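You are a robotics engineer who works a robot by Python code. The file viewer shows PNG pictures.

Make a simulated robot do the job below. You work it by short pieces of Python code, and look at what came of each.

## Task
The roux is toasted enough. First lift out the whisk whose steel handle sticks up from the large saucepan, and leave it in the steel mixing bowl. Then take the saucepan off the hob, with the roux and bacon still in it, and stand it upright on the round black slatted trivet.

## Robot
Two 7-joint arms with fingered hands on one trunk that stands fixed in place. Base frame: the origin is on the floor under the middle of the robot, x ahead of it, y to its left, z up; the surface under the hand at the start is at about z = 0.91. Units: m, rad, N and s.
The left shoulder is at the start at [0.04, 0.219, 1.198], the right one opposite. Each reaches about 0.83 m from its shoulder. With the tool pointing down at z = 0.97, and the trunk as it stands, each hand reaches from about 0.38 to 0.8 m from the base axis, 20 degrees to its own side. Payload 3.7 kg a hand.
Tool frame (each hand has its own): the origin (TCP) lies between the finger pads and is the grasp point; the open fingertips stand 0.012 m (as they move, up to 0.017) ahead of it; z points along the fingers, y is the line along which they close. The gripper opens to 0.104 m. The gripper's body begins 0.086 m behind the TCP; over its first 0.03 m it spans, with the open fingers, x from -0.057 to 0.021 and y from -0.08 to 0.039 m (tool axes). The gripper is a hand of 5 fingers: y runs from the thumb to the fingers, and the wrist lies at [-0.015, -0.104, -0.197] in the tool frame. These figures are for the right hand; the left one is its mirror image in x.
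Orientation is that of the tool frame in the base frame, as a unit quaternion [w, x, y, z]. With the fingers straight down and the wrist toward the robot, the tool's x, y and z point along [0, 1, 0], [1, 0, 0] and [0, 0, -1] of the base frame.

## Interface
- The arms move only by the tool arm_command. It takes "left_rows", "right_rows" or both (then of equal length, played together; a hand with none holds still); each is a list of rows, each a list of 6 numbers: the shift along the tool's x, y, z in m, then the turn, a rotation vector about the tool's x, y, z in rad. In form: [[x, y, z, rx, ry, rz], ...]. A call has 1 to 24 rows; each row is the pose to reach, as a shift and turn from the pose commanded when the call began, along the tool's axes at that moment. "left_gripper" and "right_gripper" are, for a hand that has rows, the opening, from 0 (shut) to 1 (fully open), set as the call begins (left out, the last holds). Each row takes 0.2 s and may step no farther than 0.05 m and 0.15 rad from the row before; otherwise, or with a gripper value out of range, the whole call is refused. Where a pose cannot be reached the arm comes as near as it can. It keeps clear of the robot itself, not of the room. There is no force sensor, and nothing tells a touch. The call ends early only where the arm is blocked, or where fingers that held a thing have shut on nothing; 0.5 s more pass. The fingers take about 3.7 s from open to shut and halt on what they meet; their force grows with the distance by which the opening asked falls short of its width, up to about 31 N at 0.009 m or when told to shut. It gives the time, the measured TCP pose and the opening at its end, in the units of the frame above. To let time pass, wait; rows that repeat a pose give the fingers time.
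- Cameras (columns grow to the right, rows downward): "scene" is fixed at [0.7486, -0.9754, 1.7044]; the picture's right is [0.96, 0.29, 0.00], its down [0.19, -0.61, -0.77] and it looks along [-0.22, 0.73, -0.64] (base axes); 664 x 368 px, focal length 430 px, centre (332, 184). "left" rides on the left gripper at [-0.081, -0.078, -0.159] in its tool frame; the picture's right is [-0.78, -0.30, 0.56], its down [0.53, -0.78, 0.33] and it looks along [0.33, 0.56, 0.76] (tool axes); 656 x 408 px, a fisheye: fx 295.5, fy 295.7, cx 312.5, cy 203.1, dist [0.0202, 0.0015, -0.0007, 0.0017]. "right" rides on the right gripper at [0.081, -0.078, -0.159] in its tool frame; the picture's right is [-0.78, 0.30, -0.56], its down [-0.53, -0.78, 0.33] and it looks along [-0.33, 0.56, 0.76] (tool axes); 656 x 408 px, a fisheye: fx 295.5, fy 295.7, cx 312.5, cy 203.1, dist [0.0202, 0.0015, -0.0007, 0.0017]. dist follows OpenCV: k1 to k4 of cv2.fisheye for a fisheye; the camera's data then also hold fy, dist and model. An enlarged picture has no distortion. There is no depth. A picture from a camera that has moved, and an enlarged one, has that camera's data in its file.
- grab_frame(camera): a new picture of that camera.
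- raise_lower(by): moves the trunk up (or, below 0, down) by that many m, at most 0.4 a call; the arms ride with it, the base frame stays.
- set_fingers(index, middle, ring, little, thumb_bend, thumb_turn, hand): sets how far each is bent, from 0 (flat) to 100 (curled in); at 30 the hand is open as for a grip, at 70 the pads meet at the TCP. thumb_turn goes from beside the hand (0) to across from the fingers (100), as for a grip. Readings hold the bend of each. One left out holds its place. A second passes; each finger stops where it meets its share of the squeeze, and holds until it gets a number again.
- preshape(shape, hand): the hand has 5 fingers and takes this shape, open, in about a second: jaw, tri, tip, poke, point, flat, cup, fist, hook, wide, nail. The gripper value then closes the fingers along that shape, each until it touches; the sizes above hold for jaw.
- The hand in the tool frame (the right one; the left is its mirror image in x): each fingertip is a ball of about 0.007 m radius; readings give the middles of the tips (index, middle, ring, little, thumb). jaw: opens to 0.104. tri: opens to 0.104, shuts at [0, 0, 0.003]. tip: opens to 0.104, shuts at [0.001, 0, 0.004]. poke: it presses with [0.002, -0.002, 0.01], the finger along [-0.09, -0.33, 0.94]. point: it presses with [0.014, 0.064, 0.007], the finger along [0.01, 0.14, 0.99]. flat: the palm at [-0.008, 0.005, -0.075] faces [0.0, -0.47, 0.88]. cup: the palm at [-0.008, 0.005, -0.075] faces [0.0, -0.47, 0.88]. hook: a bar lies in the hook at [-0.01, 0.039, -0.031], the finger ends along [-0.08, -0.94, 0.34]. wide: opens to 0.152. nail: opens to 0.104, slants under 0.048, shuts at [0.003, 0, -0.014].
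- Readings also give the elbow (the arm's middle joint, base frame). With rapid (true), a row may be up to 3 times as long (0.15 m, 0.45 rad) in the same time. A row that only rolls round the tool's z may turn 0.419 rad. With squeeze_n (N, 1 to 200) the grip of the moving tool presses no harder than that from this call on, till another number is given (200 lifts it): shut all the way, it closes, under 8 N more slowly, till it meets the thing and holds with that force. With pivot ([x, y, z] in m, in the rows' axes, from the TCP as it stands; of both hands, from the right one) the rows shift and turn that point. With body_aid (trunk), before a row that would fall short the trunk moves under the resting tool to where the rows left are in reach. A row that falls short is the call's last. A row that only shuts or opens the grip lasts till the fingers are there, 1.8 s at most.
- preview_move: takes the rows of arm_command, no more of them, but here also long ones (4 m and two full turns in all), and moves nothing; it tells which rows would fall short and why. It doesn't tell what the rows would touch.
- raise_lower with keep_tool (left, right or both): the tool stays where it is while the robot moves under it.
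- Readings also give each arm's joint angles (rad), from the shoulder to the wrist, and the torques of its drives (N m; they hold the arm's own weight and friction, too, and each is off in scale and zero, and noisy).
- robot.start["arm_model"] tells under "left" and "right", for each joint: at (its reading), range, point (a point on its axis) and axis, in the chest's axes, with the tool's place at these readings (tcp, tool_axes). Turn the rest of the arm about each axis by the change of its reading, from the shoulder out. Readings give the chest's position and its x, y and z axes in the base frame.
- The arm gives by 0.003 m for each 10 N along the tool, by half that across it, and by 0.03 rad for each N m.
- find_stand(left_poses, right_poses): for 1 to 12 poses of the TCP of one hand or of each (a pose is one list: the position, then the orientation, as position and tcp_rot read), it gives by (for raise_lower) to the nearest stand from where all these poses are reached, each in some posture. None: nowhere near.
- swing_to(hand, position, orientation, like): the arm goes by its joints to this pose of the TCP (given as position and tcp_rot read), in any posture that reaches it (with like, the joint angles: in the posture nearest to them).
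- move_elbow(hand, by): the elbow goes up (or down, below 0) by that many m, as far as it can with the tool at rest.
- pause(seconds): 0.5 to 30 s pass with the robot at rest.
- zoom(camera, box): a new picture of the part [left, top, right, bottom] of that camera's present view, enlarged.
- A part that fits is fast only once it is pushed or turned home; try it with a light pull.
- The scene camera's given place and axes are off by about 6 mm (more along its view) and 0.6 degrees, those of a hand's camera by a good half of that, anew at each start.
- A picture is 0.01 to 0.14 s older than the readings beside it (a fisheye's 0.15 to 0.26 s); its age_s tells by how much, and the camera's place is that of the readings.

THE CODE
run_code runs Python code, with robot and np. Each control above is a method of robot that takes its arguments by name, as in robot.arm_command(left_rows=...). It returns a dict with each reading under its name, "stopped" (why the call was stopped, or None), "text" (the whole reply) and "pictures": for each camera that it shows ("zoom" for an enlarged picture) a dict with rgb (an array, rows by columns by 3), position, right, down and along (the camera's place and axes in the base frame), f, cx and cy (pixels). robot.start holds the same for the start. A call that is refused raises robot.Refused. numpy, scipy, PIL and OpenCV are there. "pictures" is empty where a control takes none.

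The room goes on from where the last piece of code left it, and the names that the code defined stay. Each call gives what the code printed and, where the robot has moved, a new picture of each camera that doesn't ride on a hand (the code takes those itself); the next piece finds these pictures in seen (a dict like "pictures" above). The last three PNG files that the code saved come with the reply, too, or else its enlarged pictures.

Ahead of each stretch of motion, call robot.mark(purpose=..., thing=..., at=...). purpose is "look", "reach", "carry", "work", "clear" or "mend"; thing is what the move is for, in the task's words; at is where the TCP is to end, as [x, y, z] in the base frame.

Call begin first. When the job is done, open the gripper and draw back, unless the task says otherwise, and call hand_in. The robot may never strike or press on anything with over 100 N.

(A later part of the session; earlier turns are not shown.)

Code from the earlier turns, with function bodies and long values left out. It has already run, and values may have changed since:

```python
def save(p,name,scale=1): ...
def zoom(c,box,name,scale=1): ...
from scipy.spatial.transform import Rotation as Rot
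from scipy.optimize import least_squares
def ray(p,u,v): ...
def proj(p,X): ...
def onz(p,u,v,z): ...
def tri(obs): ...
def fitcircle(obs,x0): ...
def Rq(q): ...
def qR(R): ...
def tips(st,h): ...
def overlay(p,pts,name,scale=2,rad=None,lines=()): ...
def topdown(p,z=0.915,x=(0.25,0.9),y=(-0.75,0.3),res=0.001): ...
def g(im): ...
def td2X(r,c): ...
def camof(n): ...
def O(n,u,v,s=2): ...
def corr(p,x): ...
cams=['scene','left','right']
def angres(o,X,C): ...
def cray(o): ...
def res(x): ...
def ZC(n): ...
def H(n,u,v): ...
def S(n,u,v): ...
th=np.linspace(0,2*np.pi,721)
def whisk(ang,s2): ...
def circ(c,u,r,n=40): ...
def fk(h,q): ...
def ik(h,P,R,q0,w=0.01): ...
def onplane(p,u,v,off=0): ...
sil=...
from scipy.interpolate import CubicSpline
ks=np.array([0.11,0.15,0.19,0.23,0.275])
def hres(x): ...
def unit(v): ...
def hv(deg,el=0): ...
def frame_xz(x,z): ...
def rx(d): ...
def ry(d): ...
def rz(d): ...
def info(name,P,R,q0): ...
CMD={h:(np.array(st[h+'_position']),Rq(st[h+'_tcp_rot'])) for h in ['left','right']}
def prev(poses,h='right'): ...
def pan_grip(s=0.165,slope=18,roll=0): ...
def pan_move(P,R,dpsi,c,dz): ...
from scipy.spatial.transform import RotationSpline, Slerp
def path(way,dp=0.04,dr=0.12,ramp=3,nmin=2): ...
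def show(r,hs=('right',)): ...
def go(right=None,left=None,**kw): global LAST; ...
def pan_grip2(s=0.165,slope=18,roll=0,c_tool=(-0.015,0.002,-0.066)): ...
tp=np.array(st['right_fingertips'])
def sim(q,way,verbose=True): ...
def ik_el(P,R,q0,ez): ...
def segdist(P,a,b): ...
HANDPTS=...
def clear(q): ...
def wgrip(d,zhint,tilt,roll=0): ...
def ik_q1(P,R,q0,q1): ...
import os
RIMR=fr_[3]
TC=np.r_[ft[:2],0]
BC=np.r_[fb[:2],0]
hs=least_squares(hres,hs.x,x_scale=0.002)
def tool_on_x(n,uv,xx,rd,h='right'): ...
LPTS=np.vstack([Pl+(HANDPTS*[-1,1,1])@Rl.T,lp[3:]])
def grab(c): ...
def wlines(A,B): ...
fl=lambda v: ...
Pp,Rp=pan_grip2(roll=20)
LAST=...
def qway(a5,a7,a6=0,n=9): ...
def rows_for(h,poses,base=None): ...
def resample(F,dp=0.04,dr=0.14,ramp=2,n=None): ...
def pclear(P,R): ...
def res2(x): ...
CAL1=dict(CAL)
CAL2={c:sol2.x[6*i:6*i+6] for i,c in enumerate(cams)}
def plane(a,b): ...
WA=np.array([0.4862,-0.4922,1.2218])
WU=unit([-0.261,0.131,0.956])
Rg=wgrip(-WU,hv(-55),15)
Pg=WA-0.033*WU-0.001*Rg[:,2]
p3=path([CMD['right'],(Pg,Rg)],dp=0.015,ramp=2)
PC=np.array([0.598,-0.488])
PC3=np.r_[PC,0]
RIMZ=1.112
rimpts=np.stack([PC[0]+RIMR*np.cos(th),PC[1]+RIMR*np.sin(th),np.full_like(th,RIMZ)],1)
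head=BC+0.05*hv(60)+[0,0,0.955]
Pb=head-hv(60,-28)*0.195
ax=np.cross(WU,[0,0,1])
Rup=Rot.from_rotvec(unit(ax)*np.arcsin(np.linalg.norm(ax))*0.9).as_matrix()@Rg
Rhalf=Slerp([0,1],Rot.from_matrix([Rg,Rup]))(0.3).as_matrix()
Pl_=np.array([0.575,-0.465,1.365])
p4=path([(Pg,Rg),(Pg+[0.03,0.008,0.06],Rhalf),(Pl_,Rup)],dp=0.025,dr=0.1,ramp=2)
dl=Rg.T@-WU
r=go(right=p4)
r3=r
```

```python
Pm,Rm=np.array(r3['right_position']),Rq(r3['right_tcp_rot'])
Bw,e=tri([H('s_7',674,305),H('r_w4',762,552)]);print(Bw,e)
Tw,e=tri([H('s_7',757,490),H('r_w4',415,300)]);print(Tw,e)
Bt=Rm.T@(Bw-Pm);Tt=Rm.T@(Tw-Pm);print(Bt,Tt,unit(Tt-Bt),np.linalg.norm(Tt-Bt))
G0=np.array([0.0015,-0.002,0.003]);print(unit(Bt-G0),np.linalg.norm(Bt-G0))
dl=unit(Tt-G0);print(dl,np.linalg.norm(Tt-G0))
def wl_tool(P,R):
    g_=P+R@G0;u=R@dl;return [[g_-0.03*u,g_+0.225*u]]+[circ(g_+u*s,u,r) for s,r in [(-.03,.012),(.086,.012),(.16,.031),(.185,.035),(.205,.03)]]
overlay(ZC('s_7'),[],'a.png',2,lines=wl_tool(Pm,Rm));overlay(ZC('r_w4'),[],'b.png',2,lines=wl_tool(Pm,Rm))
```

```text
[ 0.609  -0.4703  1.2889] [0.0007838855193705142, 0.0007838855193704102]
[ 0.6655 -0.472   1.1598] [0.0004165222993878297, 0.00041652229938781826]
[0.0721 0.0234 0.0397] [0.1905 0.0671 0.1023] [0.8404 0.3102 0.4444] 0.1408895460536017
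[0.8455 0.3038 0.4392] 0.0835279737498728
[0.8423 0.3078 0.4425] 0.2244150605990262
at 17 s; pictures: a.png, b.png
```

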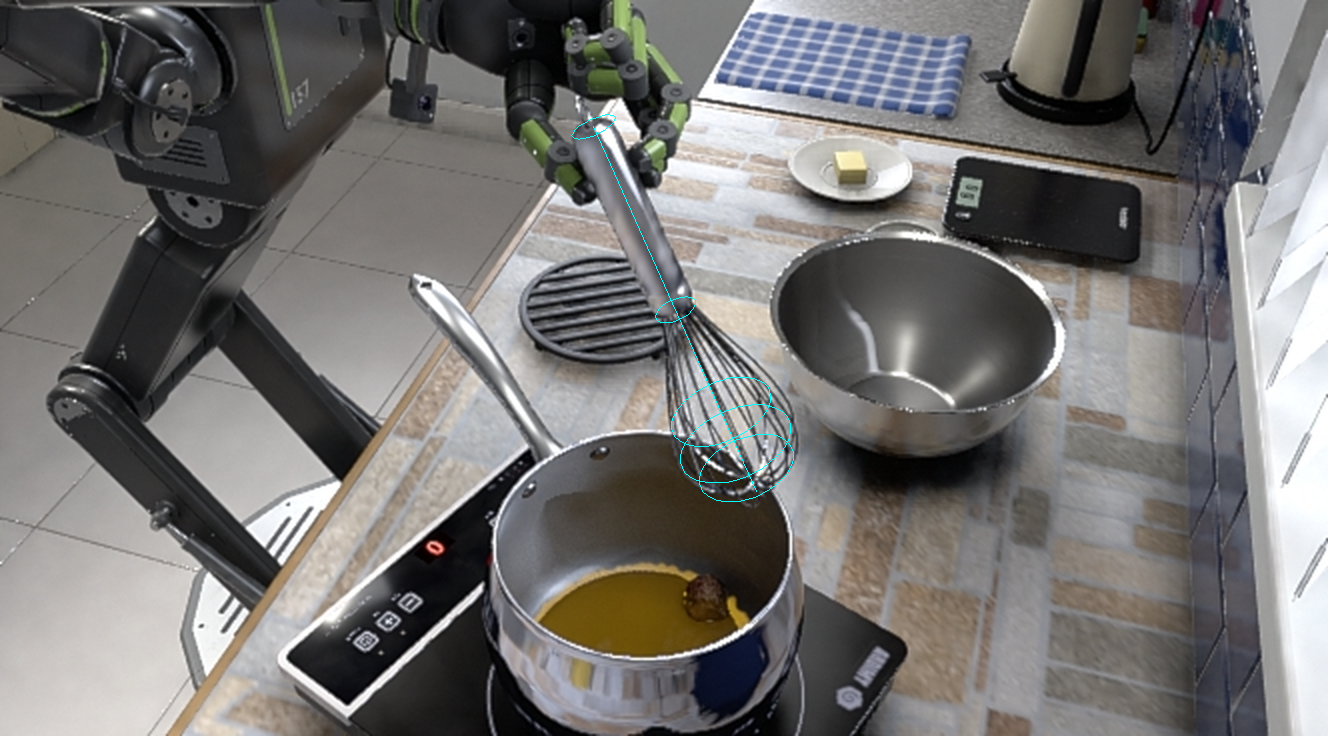

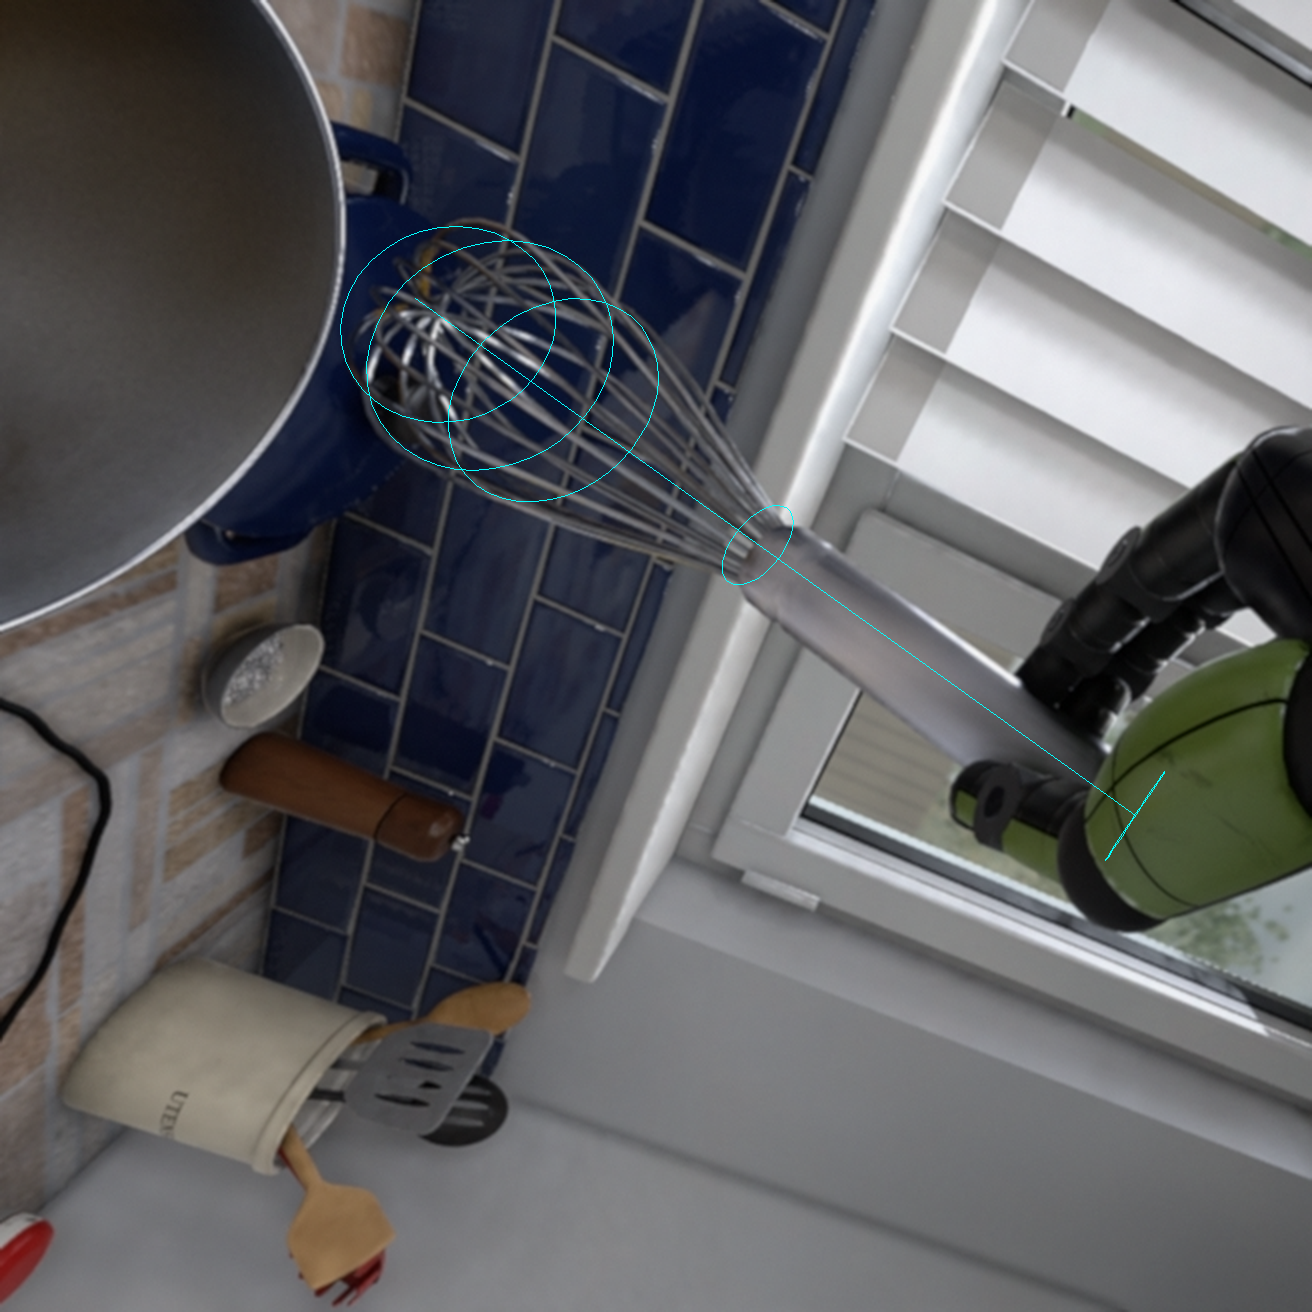

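```python
BC=np.array([0.730,-0.102,0]);BRZ=1.033
def bowl_pose(psi,roll=0,el=31.5,rh=0.033,zh=0.953):
    d=hv(psi,-el);Wf=frame_xz(d,[0,0,-1])@rx(-roll);Tf=frame_xz(dl,[0,0,1])
    R=Wf@Tf.T;head=BC+rh*hv(psi)+[0,0,zh]
    return head-0.186*d-R@G0,R
for psi,roll in [(45,0),(60,0),(60,15),(75,5),(75,20),(90,15)]:
    Pb,Rb=bowl_pose(psi,roll)
    seq=[(Pb+[-0.02,-0.03,0.13],Rb),(Pb,Rb),(Pb+[-0.03,-0.04,0.12],Rb),(Pp+[0,0,0.12],Rp),(Pp,Rp),pan_move(Pp,Rp,-20,(0.50,-0.27),0.03),pan_move(Pp,Rp,-35,TC,-0.043)]
    print(psi,roll,Pb,'wrist',Pb+Rb@HANDPTS[6],'y',Rb[:,1],prev(seq)['text'].split('\n')[0][:150])
```

```text
45 0 [ 0.6426 -0.1928  1.0532] wrist [ 0.5548 -0.1497  1.254 ] y [ 0.9058 -0.4224 -0.0313] right hand would fall short: row 1, 2, 3, 7 (row 1: joint 1, 2 at its end (1 is at the shoulder); short by 0.066 m and 0.332 rad; another posture of t
60 0 [ 0.6691 -0.2123  1.0532] wrist [ 0.5731 -0.1934  1.254 ] y [ 0.9843 -0.1736 -0.0313] right hand would fall short: row 1, 2, 3, 7 (row 1: joint 1, 2 at its end (1 is at the shoulder); short by 0.04 m and 0.192 rad; another posture of th
60 15 [ 0.6686 -0.2118  1.0537] wrist [ 0.5331 -0.1876  1.2295] y [ 0.9847 -0.0303  0.1715] right hand would fall short: row 2, 7 (row 2: joint 1, 2 at its end (1 is at the shoulder); short by 0.042 m and 0.0 rad; another posture of the arm r
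75 5 [ 0.6995 -0.2242  1.0534] wrist [ 0.5881 -0.2317  1.2468] y [0.9905 0.1324 0.038 ] right hand would fall short: row 1, 2, 3, 7 (row 1: joint 1, 2 at its end (1 is at the shoulder); short by 0.023 m and 0.087 rad; another posture of t
75 20 [ 0.6989 -0.2238  1.0538] wrist [ 0.5501 -0.2388  1.2196] y [0.933  0.2727 0.2348] right hand would fall short: row 2, 7 (row 2: joint 1, 2 at its end (1 is at the shoulder); short by 0.01 m and 0.0 rad; another posture of the arm re
90 15 [ 0.7317 -0.2278  1.0537] wrist [ 0.6023 -0.2746  1.2295] y [0.8679 0.4661 0.1715] right hand would fall short: row 1, 2, 3, 7 (row 1: joint 1, 2 at its end (1 is at the shoulder); short by 0.01 m and 0.035 rad; another posture of th
at 17 s; pictures: scene
```

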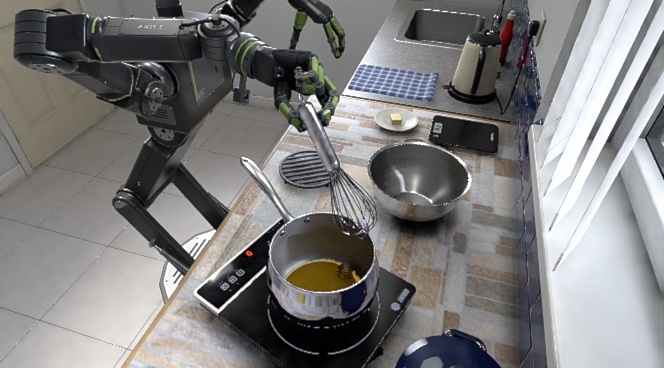

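```python
for psi,roll in [(85,25),(90,22),(90,30),(100,25),(80,30)]:
    Pb,Rb=bowl_pose(psi,roll)
    seq=[(Pb+[-0.02,-0.03,0.13],Rb),(Pb,Rb),(Pb+[0.005,0.005,-0.012],Rb)]
    print(psi,roll,Pb,'wrist',Pb+Rb@HANDPTS[6],'y',Rb[:,1],prev(seq)['text'].split('\n')[0][:150])
Pb,Rb=bowl_pose(90,28)
for rl in [0,12,25]:
  for dps in [85,105]:
    Pp,Rp=pan_grip2(roll=rl)
    seq=[(Pb+[-0.02,-0.03,0.13],Rb),(Pb,Rb),(Pb+[-0.03,-0.04,0.12],Rb),(Pp+[0,0,0.12],Rp),(Pp,Rp),pan_move(Pp,Rp,0,PC,0.03),pan_move(Pp,Rp,dps/2,(0.52,-0.27),0.03),pan_move(Pp,Rp,dps,TC,0.0),pan_move(Pp,Rp,dps,TC,-0.045)]
    P,R=seq[-1];print(rl,dps,P,P+R@HANDPTS[6],prev(seq)['text'].split('\n')[0][:150])
```

```text
85 25 [ 0.7202 -0.2272  1.0539] wrist [ 0.5664 -0.2736  1.2089] y [0.8313 0.4711 0.295 ] right hand would fall short: row 2, 3 (row 2: joint 1, 2 at its end (1 is at the shoulder); short by 0.015 m and 0.0 rad; another posture of the arm r
90 22 [ 0.7313 -0.2277  1.0539] wrist [ 0.5876 -0.2832  1.2154] y [0.814  0.5199 0.2592] right hand would fall short: row 2, 3 (row 2: joint 1, 2 at its end (1 is at the shoulder); short by 0.057 m and 0.0 rad; another posture of the arm r
90 30 [ 0.7309 -0.2276  1.054 ] wrist [ 0.5734 -0.2942  1.1976] y [0.7375 0.5766 0.3517] right hand would fall short: row 2, 3 (row 2: joint 1, 2 at its end (1 is at the shoulder); short by 0.022 m and 0.0 rad; another posture of the arm r
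100 25 [ 0.753  -0.2255  1.0539] wrist [ 0.6164 -0.3101  1.2089] y [0.681  0.6702 0.295 ] right hand would fall short: row 1, 2, 3 (row 1: joint 1, 2 at its end (1 is at the shoulder); short by 0.014 m and 0.052 rad; another posture of the 
80 30 [ 0.7091 -0.2258  1.054 ] wrist [ 0.5424 -0.2641  1.1976] y [0.8264 0.4397 0.3517] right hand would fall short: row 3 (row 3: joint 1, 2 at its end (1 is at the shoulder); short by 0.005 m and 0.0 rad; another posture of the arm reac
0 85 [ 0.2868 -0.1961  1.0146] [ 0.4146 -0.2081  1.1973] right hand would fall short: row 2 (row 2: joint 1, 2 at its end (1 is at the shoulder); short by 0.027 m and 0.0 rad; another posture of the arm reac
0 105 [ 0.3465 -0.2315  1.0146] [ 0.4706 -0.199   1.1973] right hand would fall short: row 2 (row 2: joint 1, 2 at its end (1 is at the shoulder); short by 0.027 m and 0.0 rad; another posture of the arm reac
12 85 [ 0.2767 -0.1868  1.0156] [ 0.4283 -0.2303  1.1736] right hand would fall short: row 2 (row 2: joint 1, 2 at its end (1 is at the shoulder); short by 0.027 m and 0.0 rad; another posture of the arm reac
12 105 [ 0.3338 -0.2262  1.0156] [ 0.4911 -0.2152  1.1736] right hand would fall short: row 2 (row 2: joint 1, 2 at its end (1 is at the shoulder); short by 0.027 m and 0.0 rad; another posture of the arm reac
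25 85 [ 0.2668 -0.1764  1.0197] [ 0.4372 -0.2513  1.143 ] right hand would fall short: row 2 (row 2: joint 1, 2 at its end (1 is at the shoulder); short by 0.027 m and 0.0 rad; another posture of the arm reac
25 105 [ 0.3209 -0.2198  1.0197] [ 0.5066 -0.2319  1.143 ] right hand would fall short: row 2, 9 (row 2: joint 1, 2 at its end (1 is at the shoulder); short by 0.027 m and 0.0 rad; another posture of the arm r
at 17 s; pictures: scene
```

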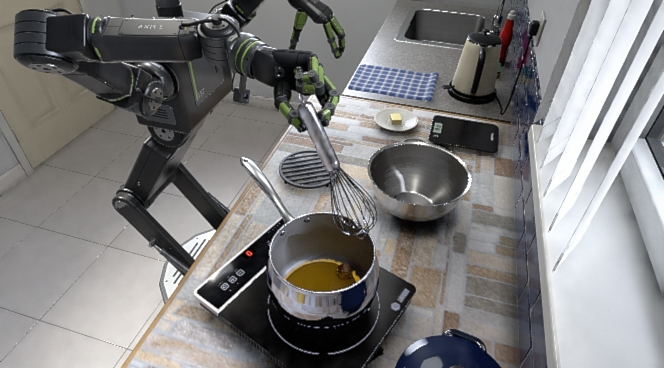

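```python
def el_for(rh,gap=0.005,zh=0.952):
    dx=0.127+rh;dz=BRZ-zh;return np.degrees(np.arctan2(dz,dx)+np.arcsin((0.012+gap)/np.hypot(dx,dz)))
qc=np.array(LAST['right_joint angles'])
for rh in [0.015]:
  for psi,roll in [(60,25),(68,18),(68,26),(75,20),(75,28),(65,33)]:
    Pb,Rb=bowl_pose(psi,roll,el_for(rh),rh,0.952)
    w=Pb+Rb@HANDPTS[6]
    seq=[(Pb+[-0.02,-0.03,0.13],Rb),(Pb,Rb),(Pb+[0.004,0.004,-0.010],Rb)]
    print(rh,psi,roll,round(el_for(rh),1),Pb,'wrist',w,round(np.linalg.norm(w-[0.29,-0.38,1.31]),3),prev(seq)['text'].split('\n')[0][:130])
```

```text
0.015 60 25 35.7 [ 0.6631 -0.2202  1.0642] wrist [ 0.5098 -0.1873  1.2231] 0.305 right hand would fall short: row 3 (row 3: joint 1, 2 at its end (1 is at the shoulder); short by 0.013 m and 0.0 rad; another pos
0.015 68 18 35.7 [ 0.6805 -0.2286  1.064 ] wrist [ 0.5404 -0.213   1.2372] 0.31 right hand would fall short: row 2, 3 (row 2: joint 1, 2 at its end (1 is at the shoulder); short by 0.012 m and 0.0 rad; another 
0.015 68 26 35.7 [ 0.6801 -0.2284  1.0642] wrist [ 0.5216 -0.2179  1.221 ] 0.296 every row is in reach
0.015 75 20 35.7 [ 0.6962 -0.2337  1.0641] wrist [ 0.5506 -0.2369  1.2333] 0.307 right hand would fall short: row 2, 3 (row 2: joint 1, 2 at its end (1 is at the shoulder); short by 0.006 m and 0.0 rad; another 
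0.015 75 28 35.7 [ 0.6958 -0.2335  1.0642] wrist [ 0.5331 -0.2445  1.2167] 0.294 every row is in reach
0.015 65 33 35.7 [ 0.6733 -0.2254  1.0643] wrist [ 0.5009 -0.2121  1.2056] 0.289 every row is in reach
at 17 s; pictures: scene
```

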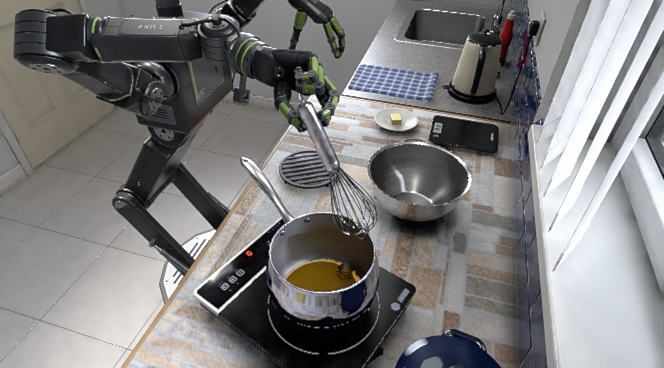

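```python
Pb,Rb=bowl_pose(70,30,el_for(0.017),0.017,0.952)
Pc_,Rc_=CMD['right']
Rmid=Slerp([0,1],Rot.from_matrix([Rc_,Rb]))(0.72).as_matrix()
p5=path([(Pc_,Rc_),(np.array([0.655,-0.285,1.265]),Rmid),(Pb+[0,0,0.025],Rb)],dp=0.032,dr=0.11,ramp=3)
brim=np.stack([BC[0]+0.128*np.cos(th),BC[1]+0.128*np.sin(th),np.full_like(th,BRZ)],1)
HANDPTS[:5]=LAST['right_fingertips']
m=[]
for P,R in p5:
    hc=P+R@(G0+0.186*dl);Hh=P+HANDPTS@R.T
    m.append([np.linalg.norm(rimpts-hc,axis=1).min()-.036,np.linalg.norm(brim-hc,axis=1).min()-.036,np.linalg.norm(Hh[:,None]-LPTS[None],axis=2).min(),np.linalg.norm(Hh[:,None]-rimpts[None],axis=2).min(),pclear(P,R)[0],-hc[0]])
m=np.array(m).min(0);print(len(p5),m)
tx=prev(p5)['text'];print(tx[:100])
if tx.startswith('every') and m[0]>0.02 and m[1]>0.03 and m[2]>0.1 and m[3]>0.08:
    robot.mark(purpose='carry',thing='whisk',at=fl(Pb))
    r=go(right=p5);show(r);r4=r
    L=wl_tool(np.array(r['right_position']),Rq(r['right_tcp_rot']))+[brim]
    zoom('scene',[340,120,480,260],'s_8');overlay(ZC('s_8'),[],'a.png',2,lines=L)
    zoom('right',[80,40,400,350],'r_w5');overlay(ZC('r_w5'),[],'b.png',2,lines=L)
    zoom('left',[305,30,500,200],'l_w5');overlay(ZC('l_w5'),[],'c.png',2,lines=L)
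    for f in ['s_8.png','r_w5.png','l_w5.png']: os.remove(f)
```

```text
16 [ 0.0348  0.0664  0.1366  0.1338  0.1882 -0.7358]
every row is in reach
right fingertips at the last pose, as now bent (base frame): [[0.7, -0.222, 1.
!! t: 21.0
left_position: [0.4276, -0.0158, 1.2741]
left_tcp_rot: [0.0, 0.707, 0.707, -0.001]
left_gripper_width: 0.1035
left_shape: jaw
left_bend: [30.0, 30.0, 30.0, 30.0, 30.0, 97.0]
left_fingertips: [[-0.0066, 0.0578, 0.0025], [0.0113, 0.0584, 0.0042], [0.028, 0.06, -0.0004], [0.0434, 0.0568, -0.0193], [-0.0004, -0.059, 0.0028]]
left_joint angles: [2.354, 0.265, -1.578, 1.63, 1.703, -1.592, 1.368]
left_joint torques: [11.87, 1.7, 5.43, -3.61, -0.61, 0.17, -0.01]
left_elbow: [0.2613, 0.2822, 1.4199]
right_position: [0.6852, -0.2283, 1.0912]
right_tcp_rot: [0.233, 0.586, 0.776, 0.025]
right_gripper_width: 0.0
right_shape: tri
right_bend: [69.0, 70.0, 95.0, 96.0, 70.0, 100.0]
right_fingertips: [[0.0087, 0.0049, 0.0049], [-0.0091, 0.0062, 0.0044], [-0.0244, -0.0065, -0.0549], [-0.0358, -0.0076, -0.0616], [0.0001, -0.0055, 0.0023]]
right_joint angles: [-1.093, 2.51, 0.951, 1.496, 0.962, -0.682, 0.911]
right_joint torques: [24.05, 1.6, 7.34, -2.08, -0.81, 0.61, 0.0]
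right_elbow: [0.2835, -0.3934, 1.309]
right joints allow a turn about the tool's z of: [0.349, -0.175]
trunk travel left (down, up): [-0.436, 0.036]
chest position: [0.0039, -0.0005, 1.1987]
chest axes: [[1.0, 0.0, -0.0028], [0.0, 1.0, 0.001], [0.0028, -0.001, 1.0]]
stopped in row 16 (right hand): the held thing left the tool; the commanded pose is now the measured one
t 21.0 stopped stopped in row 16 (right hand): the held thing left the tool; the commanded pose is now the measured one
  right position [0.6852, -0.2283, 1.0912]
  right tcp_rot [0.233, 0.586, 0.776, 0.025]
  right gripper_width 0.0
  right bend [69.0, 70.0, 95.0, 96.0, 70.0, 100.0]
  right fingertips [[0.0087, 0.0049, 0.0049], [-0.0091, 0.0062, 0.0044], [-0.0244, -0.0065, -0.0549], [-0.0358, -0.0076, -0.0616], [0.0001, -0.0055, 0.0023]]
  right joint angles [-1.093, 2.51, 0.951, 1.496, 0.962, -0.682, 0.911]
  right joint torques [24.05, 1.6, 7.34, -2.08, -0.81, 0.61, 0.0]
  right elbow [0.2835, -0.3934, 1.309]
  err [0.0004 0.0005 0.003 ] [ 0.0006  0.0013 -0.0026]
s_8 (368, 664, 3) {'position': array([ 0.7486, -0.9754,  1.7044]), 'right': array([0.9572, 0.2894, 0.    ]), 'down': array([ 0.1857, -0.6143, -0.7669]), 'along': array([-0.2219,  0.7341, -0.6418]), 'f': 1130.4, 'cx': 127.0, 'cy': 168.2, 'age_s': 0.118}
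r_w5 (656, 656, 3) {'position': array([ 0.5356, -0.142 ,  1.1796]), 'right': array([ 0.207 , -0.4898,  0.8469]), 'down': array([-0.4567, -0.814 , -0.3591]), 'along': array([ 0.8652, -0.3125, -0.3922]), 'f': 442.7, 'cx': 502.3, 'cy': 349.5, 'age_s': 0.156}
l_w5 (656, 656, 3) {'position': array([ 0.3499, -0.0969,  1.4326]), 'right': array([-0.2965, -0.7766, -0.5559]), 'down': array([-0.7782,  0.5339, -0.3307]), 'along': array([ 0.5536,  0.3346, -0.7626]), 'f': 758.0, 'cx': 21.5, 'cy': 624.3, 'age_s': 0.246}
at 22 s; pictures: scene, a.png, b.png, c.png
```

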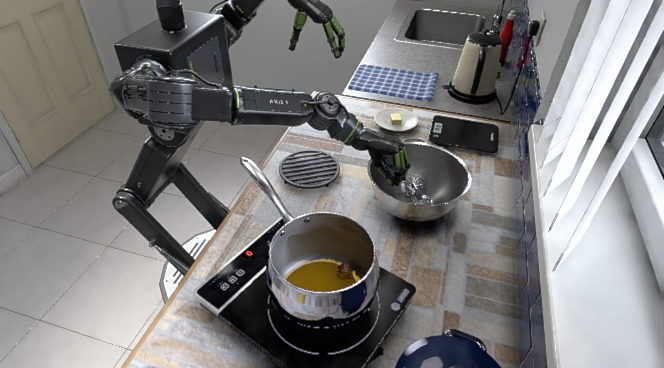

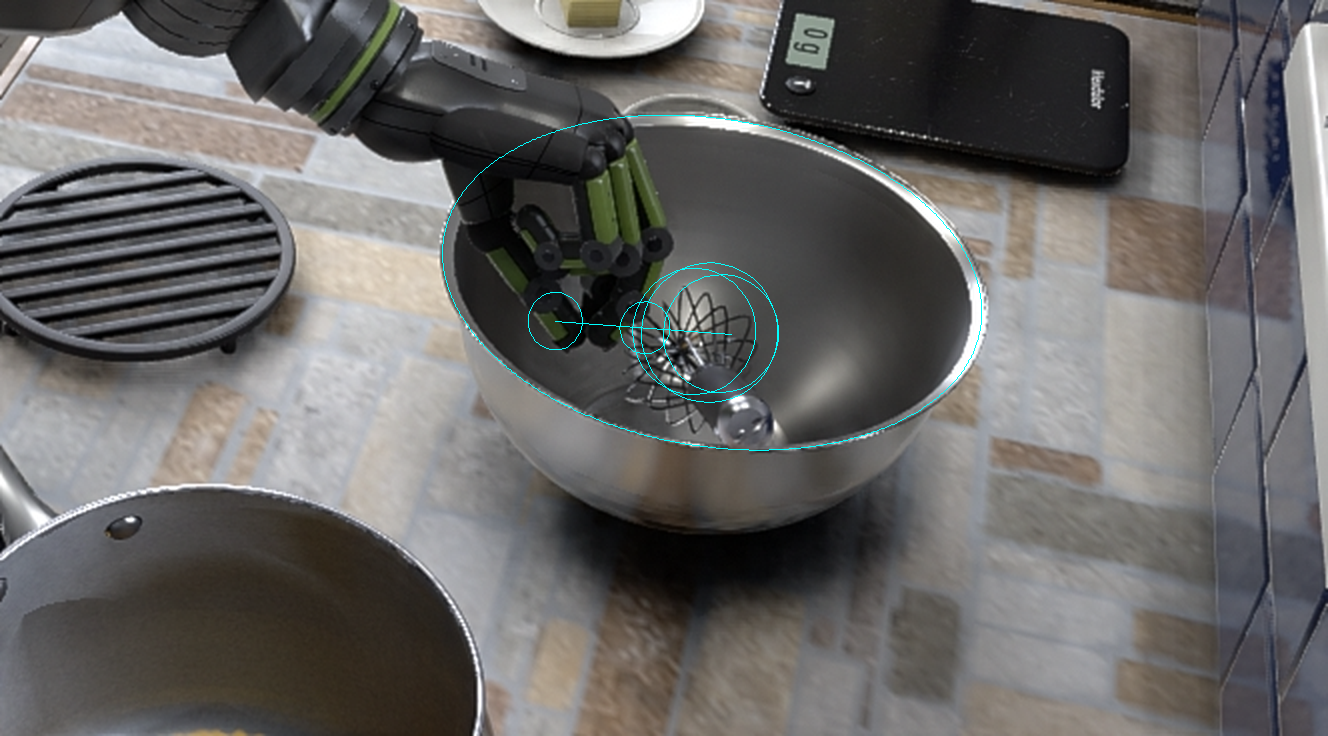

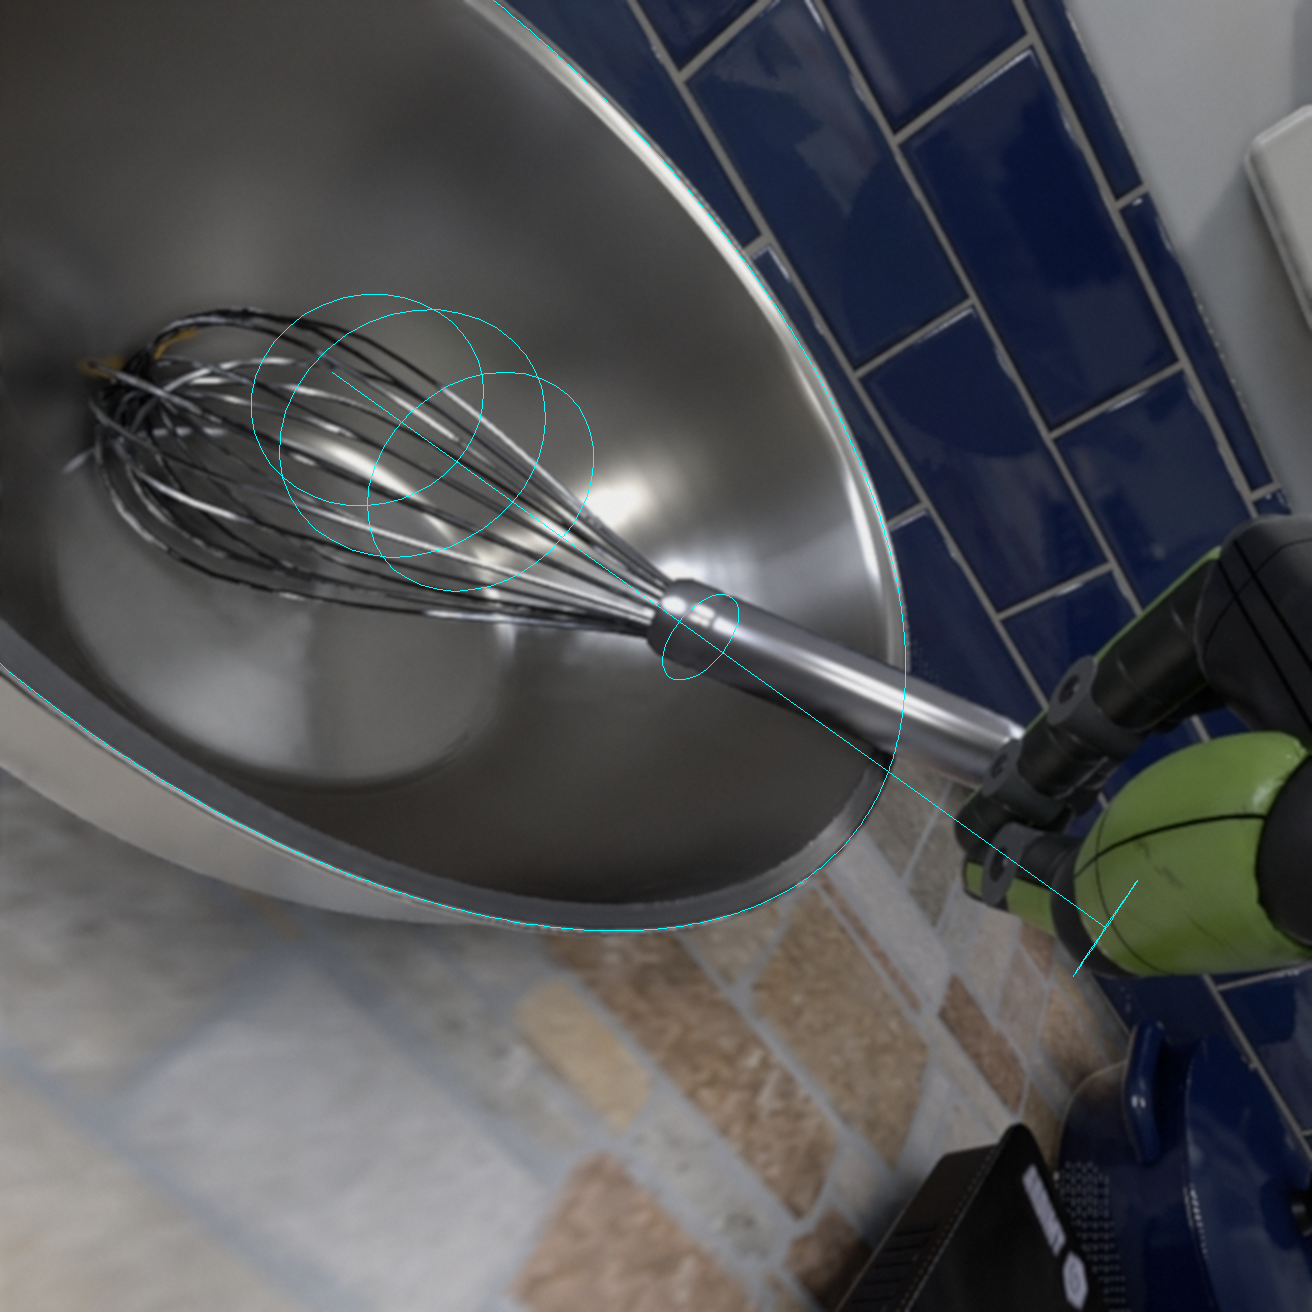

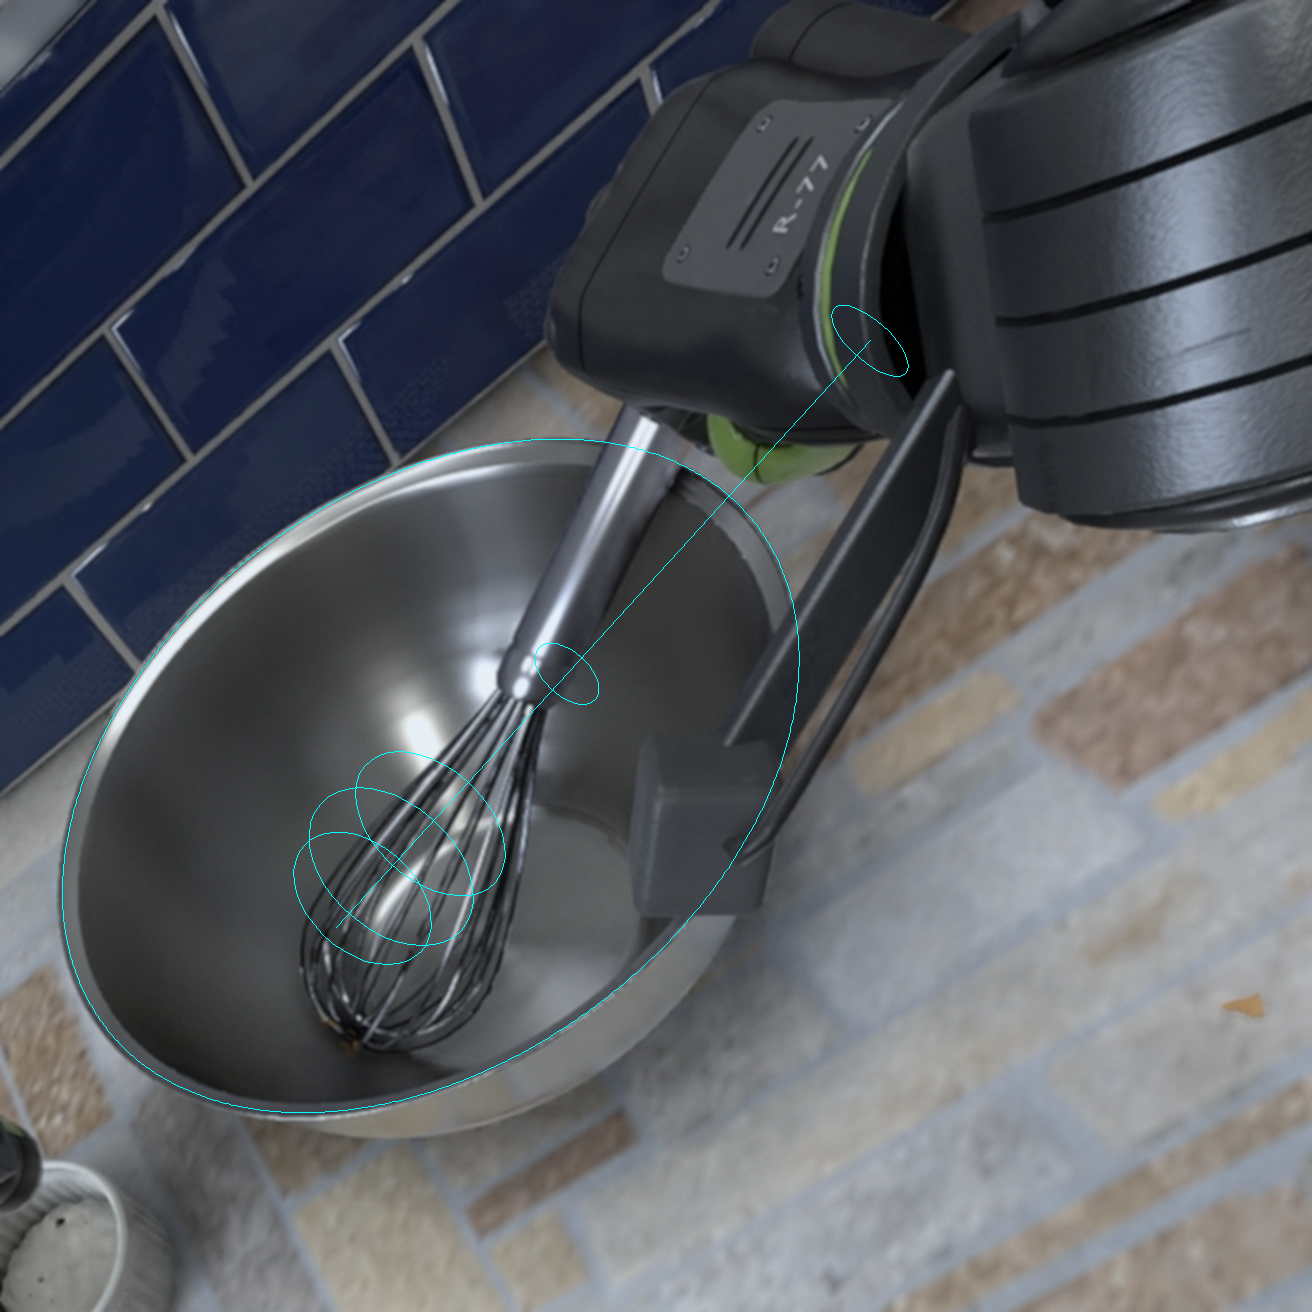

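```python
CMD['right']=(np.array(r4['right_position']),Rq(r4['right_tcp_rot']))
rays=[ray(*H(n,*uv)) for n in sil for uv in sil[n]]
hole=tri([H('r_h',400,775),H('l_pan',1283,1180),S('s_h',206,56)])[0]
HD=unit(np.r_[hole[:2]-PC,0]);HN=np.cross([0,0,1],HD);HA=np.degrees(np.arctan2(HD[1],HD[0]));print(hole,HA)
hs=least_squares(hres,hs.x,x_scale=0.002);print(hs.x[:15].reshape(3,5),hs.x[15:])
hz=CubicSpline(ks,hs.x[:5]);ha=CubicSpline(ks,hs.x[5:10]);hb=CubicSpline(ks,hs.x[10:15])
HPTS=np.array([PC3+HD*s+[0,0,float(hz(s))] for s in np.linspace(0.1,0.295,20)])
def pan_grip2(s=0.168,slope=15,roll=0,c_tool=(-0.015,0.003,-0.062)):
    x=hv(HA,slope);R=frame_xz(x,[0,0,-1])@rx(-roll)
    c=PC3+HD*s+[0,0,float(hz(s))]
    return c-R@np.array(c_tool),R
Pp,Rp=pan_grip2(roll=3)
ab=(Pp+[0,0,0.10]+0.006*Rp[:,1],Rp)
Pc_,Rc_=CMD['right']
Rm1=Slerp([0,1],Rot.from_matrix([Rc_,Rp]))(0.3).as_matrix()
p6=path([(Pc_,Rc_),(Pc_+[-0.065,-0.03,0.075],Rm1),ab],dp=0.038,dr=0.13,ramp=2)
m=[]
HP=np.vstack([HANDPTS,tp])
for P,R in p6:
    Hh=P+HP@R.T
    m.append([np.linalg.norm(Hh[:,None]-LPTS[None],axis=2).min(),np.linalg.norm(Hh[:,None]-rimpts[None],axis=2).min(),np.linalg.norm(Hh[:,None]-HPTS[None],axis=2).min()])
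m=np.array(m).min(0);print(len(p6),m,ab[0])
tx=prev(p6)['text'];print(tx[:100])
```

```text
[ 0.3714 -0.3224  1.1411] 143.84489411746313
[[1.0906 1.1101 1.123  1.1304 1.1348]
 [0.011  0.0094 0.0118 0.0136 0.0124]
 [0.002  0.0046 0.0074 0.008  0.0099]] [0.0002 0.002 ]
10 [0.153  0.0904 0.0345] [ 0.4414 -0.3659  1.1609]
every row is in reach
right fingertips at the last pose, as now bent (base frame): [[0.434, -0.358,
at 22 s; pictures: scene
```

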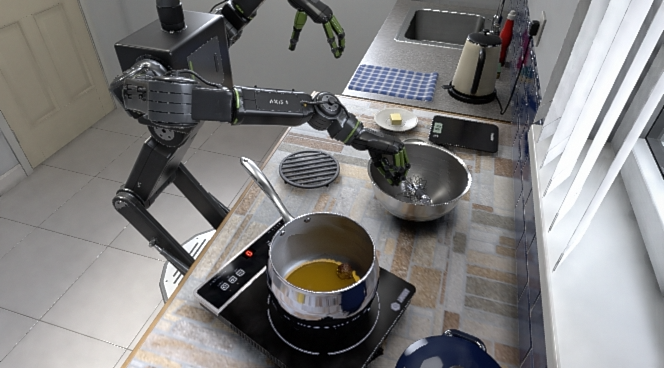

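```python
ab=(Pp+[0,0,0.11]+0.006*Rp[:,1],Rp)
p6=path([(Pc_,Rc_),(Pc_+[-0.07,-0.035,0.09],Rm1),ab],dp=0.038,dr=0.13,ramp=2)
robot.mark(purpose='reach',thing='saucepan',at=fl(Pp))
r=go(right=p6,right_gripper=0.7);show(r)
if not r['stopped']:
    r=robot.preshape(shape='hook',hand='right');LAST=r;show(r);r5=r
    zoom('scene',[200,100,340,250],'s_9');overlay(ZC('s_9'),tips(r,'right'),'a.png',2,0.007,lines=[HPTS])
    zoom('right',[150,100,450,400],'r_9');overlay(ZC('r_9'),tips(r,'right'),'b.png',2,0.007,lines=[HPTS,rimpts])
    zoom('left',[560,20,656,190],'l_9');overlay(ZC('l_9'),[],'c.png',2,0.007,lines=[HPTS,rimpts])
    for f in ['s_9.png','r_9.png','l_9.png']: os.remove(f)
```

```text
t 24.9 stopped None
  right position [0.4407, -0.3653, 1.1688]
  right tcp_rot [-0.115, 0.311, 0.941, 0.064]
  right gripper_width 0.071
  right bend [42.0, 42.0, 95.0, 96.0, 43.0, 99.0]
  right fingertips [[0.0098, 0.0431, 0.0043], [-0.0086, 0.0444, 0.002], [-0.0244, -0.0065, -0.0549], [-0.0358, -0.0076, -0.0616], [-0.0004, -0.0441, 0.003]]
  right joint angles [-0.881, 1.911, 1.154, 1.389, 2.389, -1.477, -0.653]
  right joint torques [14.88, 6.54, 7.58, -0.52, 0.89, 0.81, -0.06]
  right elbow [0.1407, -0.5154, 1.271]
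  err [-0.0007  0.0006 -0.0021] [ 0.0015 -0.0026  0.0006]
t 26.4 stopped None
  right position [0.4406, -0.3651, 1.1689]
  right tcp_rot [-0.113, 0.31, 0.942, 0.064]
  right gripper_width 0.0399
  right bend [57.0, 49.0, 56.0, 63.0, 78.0, 18.0]
  right fingertips [[0.0077, 0.0354, -0.0148], [-0.0099, 0.0399, -0.0081], [-0.0287, 0.0333, -0.0141], [-0.0478, 0.0242, -0.0279], [0.0482, 0.0497, -0.042]]
  right joint angles [-0.881, 1.911, 1.154, 1.391, 2.388, -1.477, -0.653]
  right joint torques [15.19, 6.49, 7.63, -0.6, 0.97, 0.73, -0.07]
  right elbow [0.1407, -0.5154, 1.271]
  err [-0.0008  0.0008 -0.002 ] [ 0.0006 -0.0064 -0.0022]
s_9 (368, 664, 3) {'position': array([ 0.7486, -0.9754,  1.7044]), 'right': array([0.9572, 0.2894, 0.    ]), 'down': array([ 0.1857, -0.6143, -0.7669]), 'along': array([-0.2219,  0.7341, -0.6418]), 'f': 1055.1, 'cx': 484.1, 'cy': 206.1, 'age_s': 0.061}
r_9 (656, 656, 3) {'position': array([ 0.358 , -0.4128,  1.3399]), 'right': array([ 0.8813, -0.3106,  0.3562]), 'down': array([-0.1033, -0.8621, -0.4961]), 'along': array([ 0.4612,  0.4004, -0.7918]), 'f': 498.2, 'cx': 361.1, 'cy': 209.6, 'age_s': 0.167}
l_9 (656, 656, 3) {'position': array([ 0.3498, -0.097 ,  1.4326]), 'right': array([-0.2965, -0.7766, -0.556 ]), 'down': array([-0.7781,  0.534 , -0.3307]), 'along': array([ 0.5537,  0.3346, -0.7626]), 'f': 314.3, 'cx': -18.1, 'cy': 673.8, 'age_s': 0.257}
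at 26 s; pictures: scene, a.png, b.png, c.png
```

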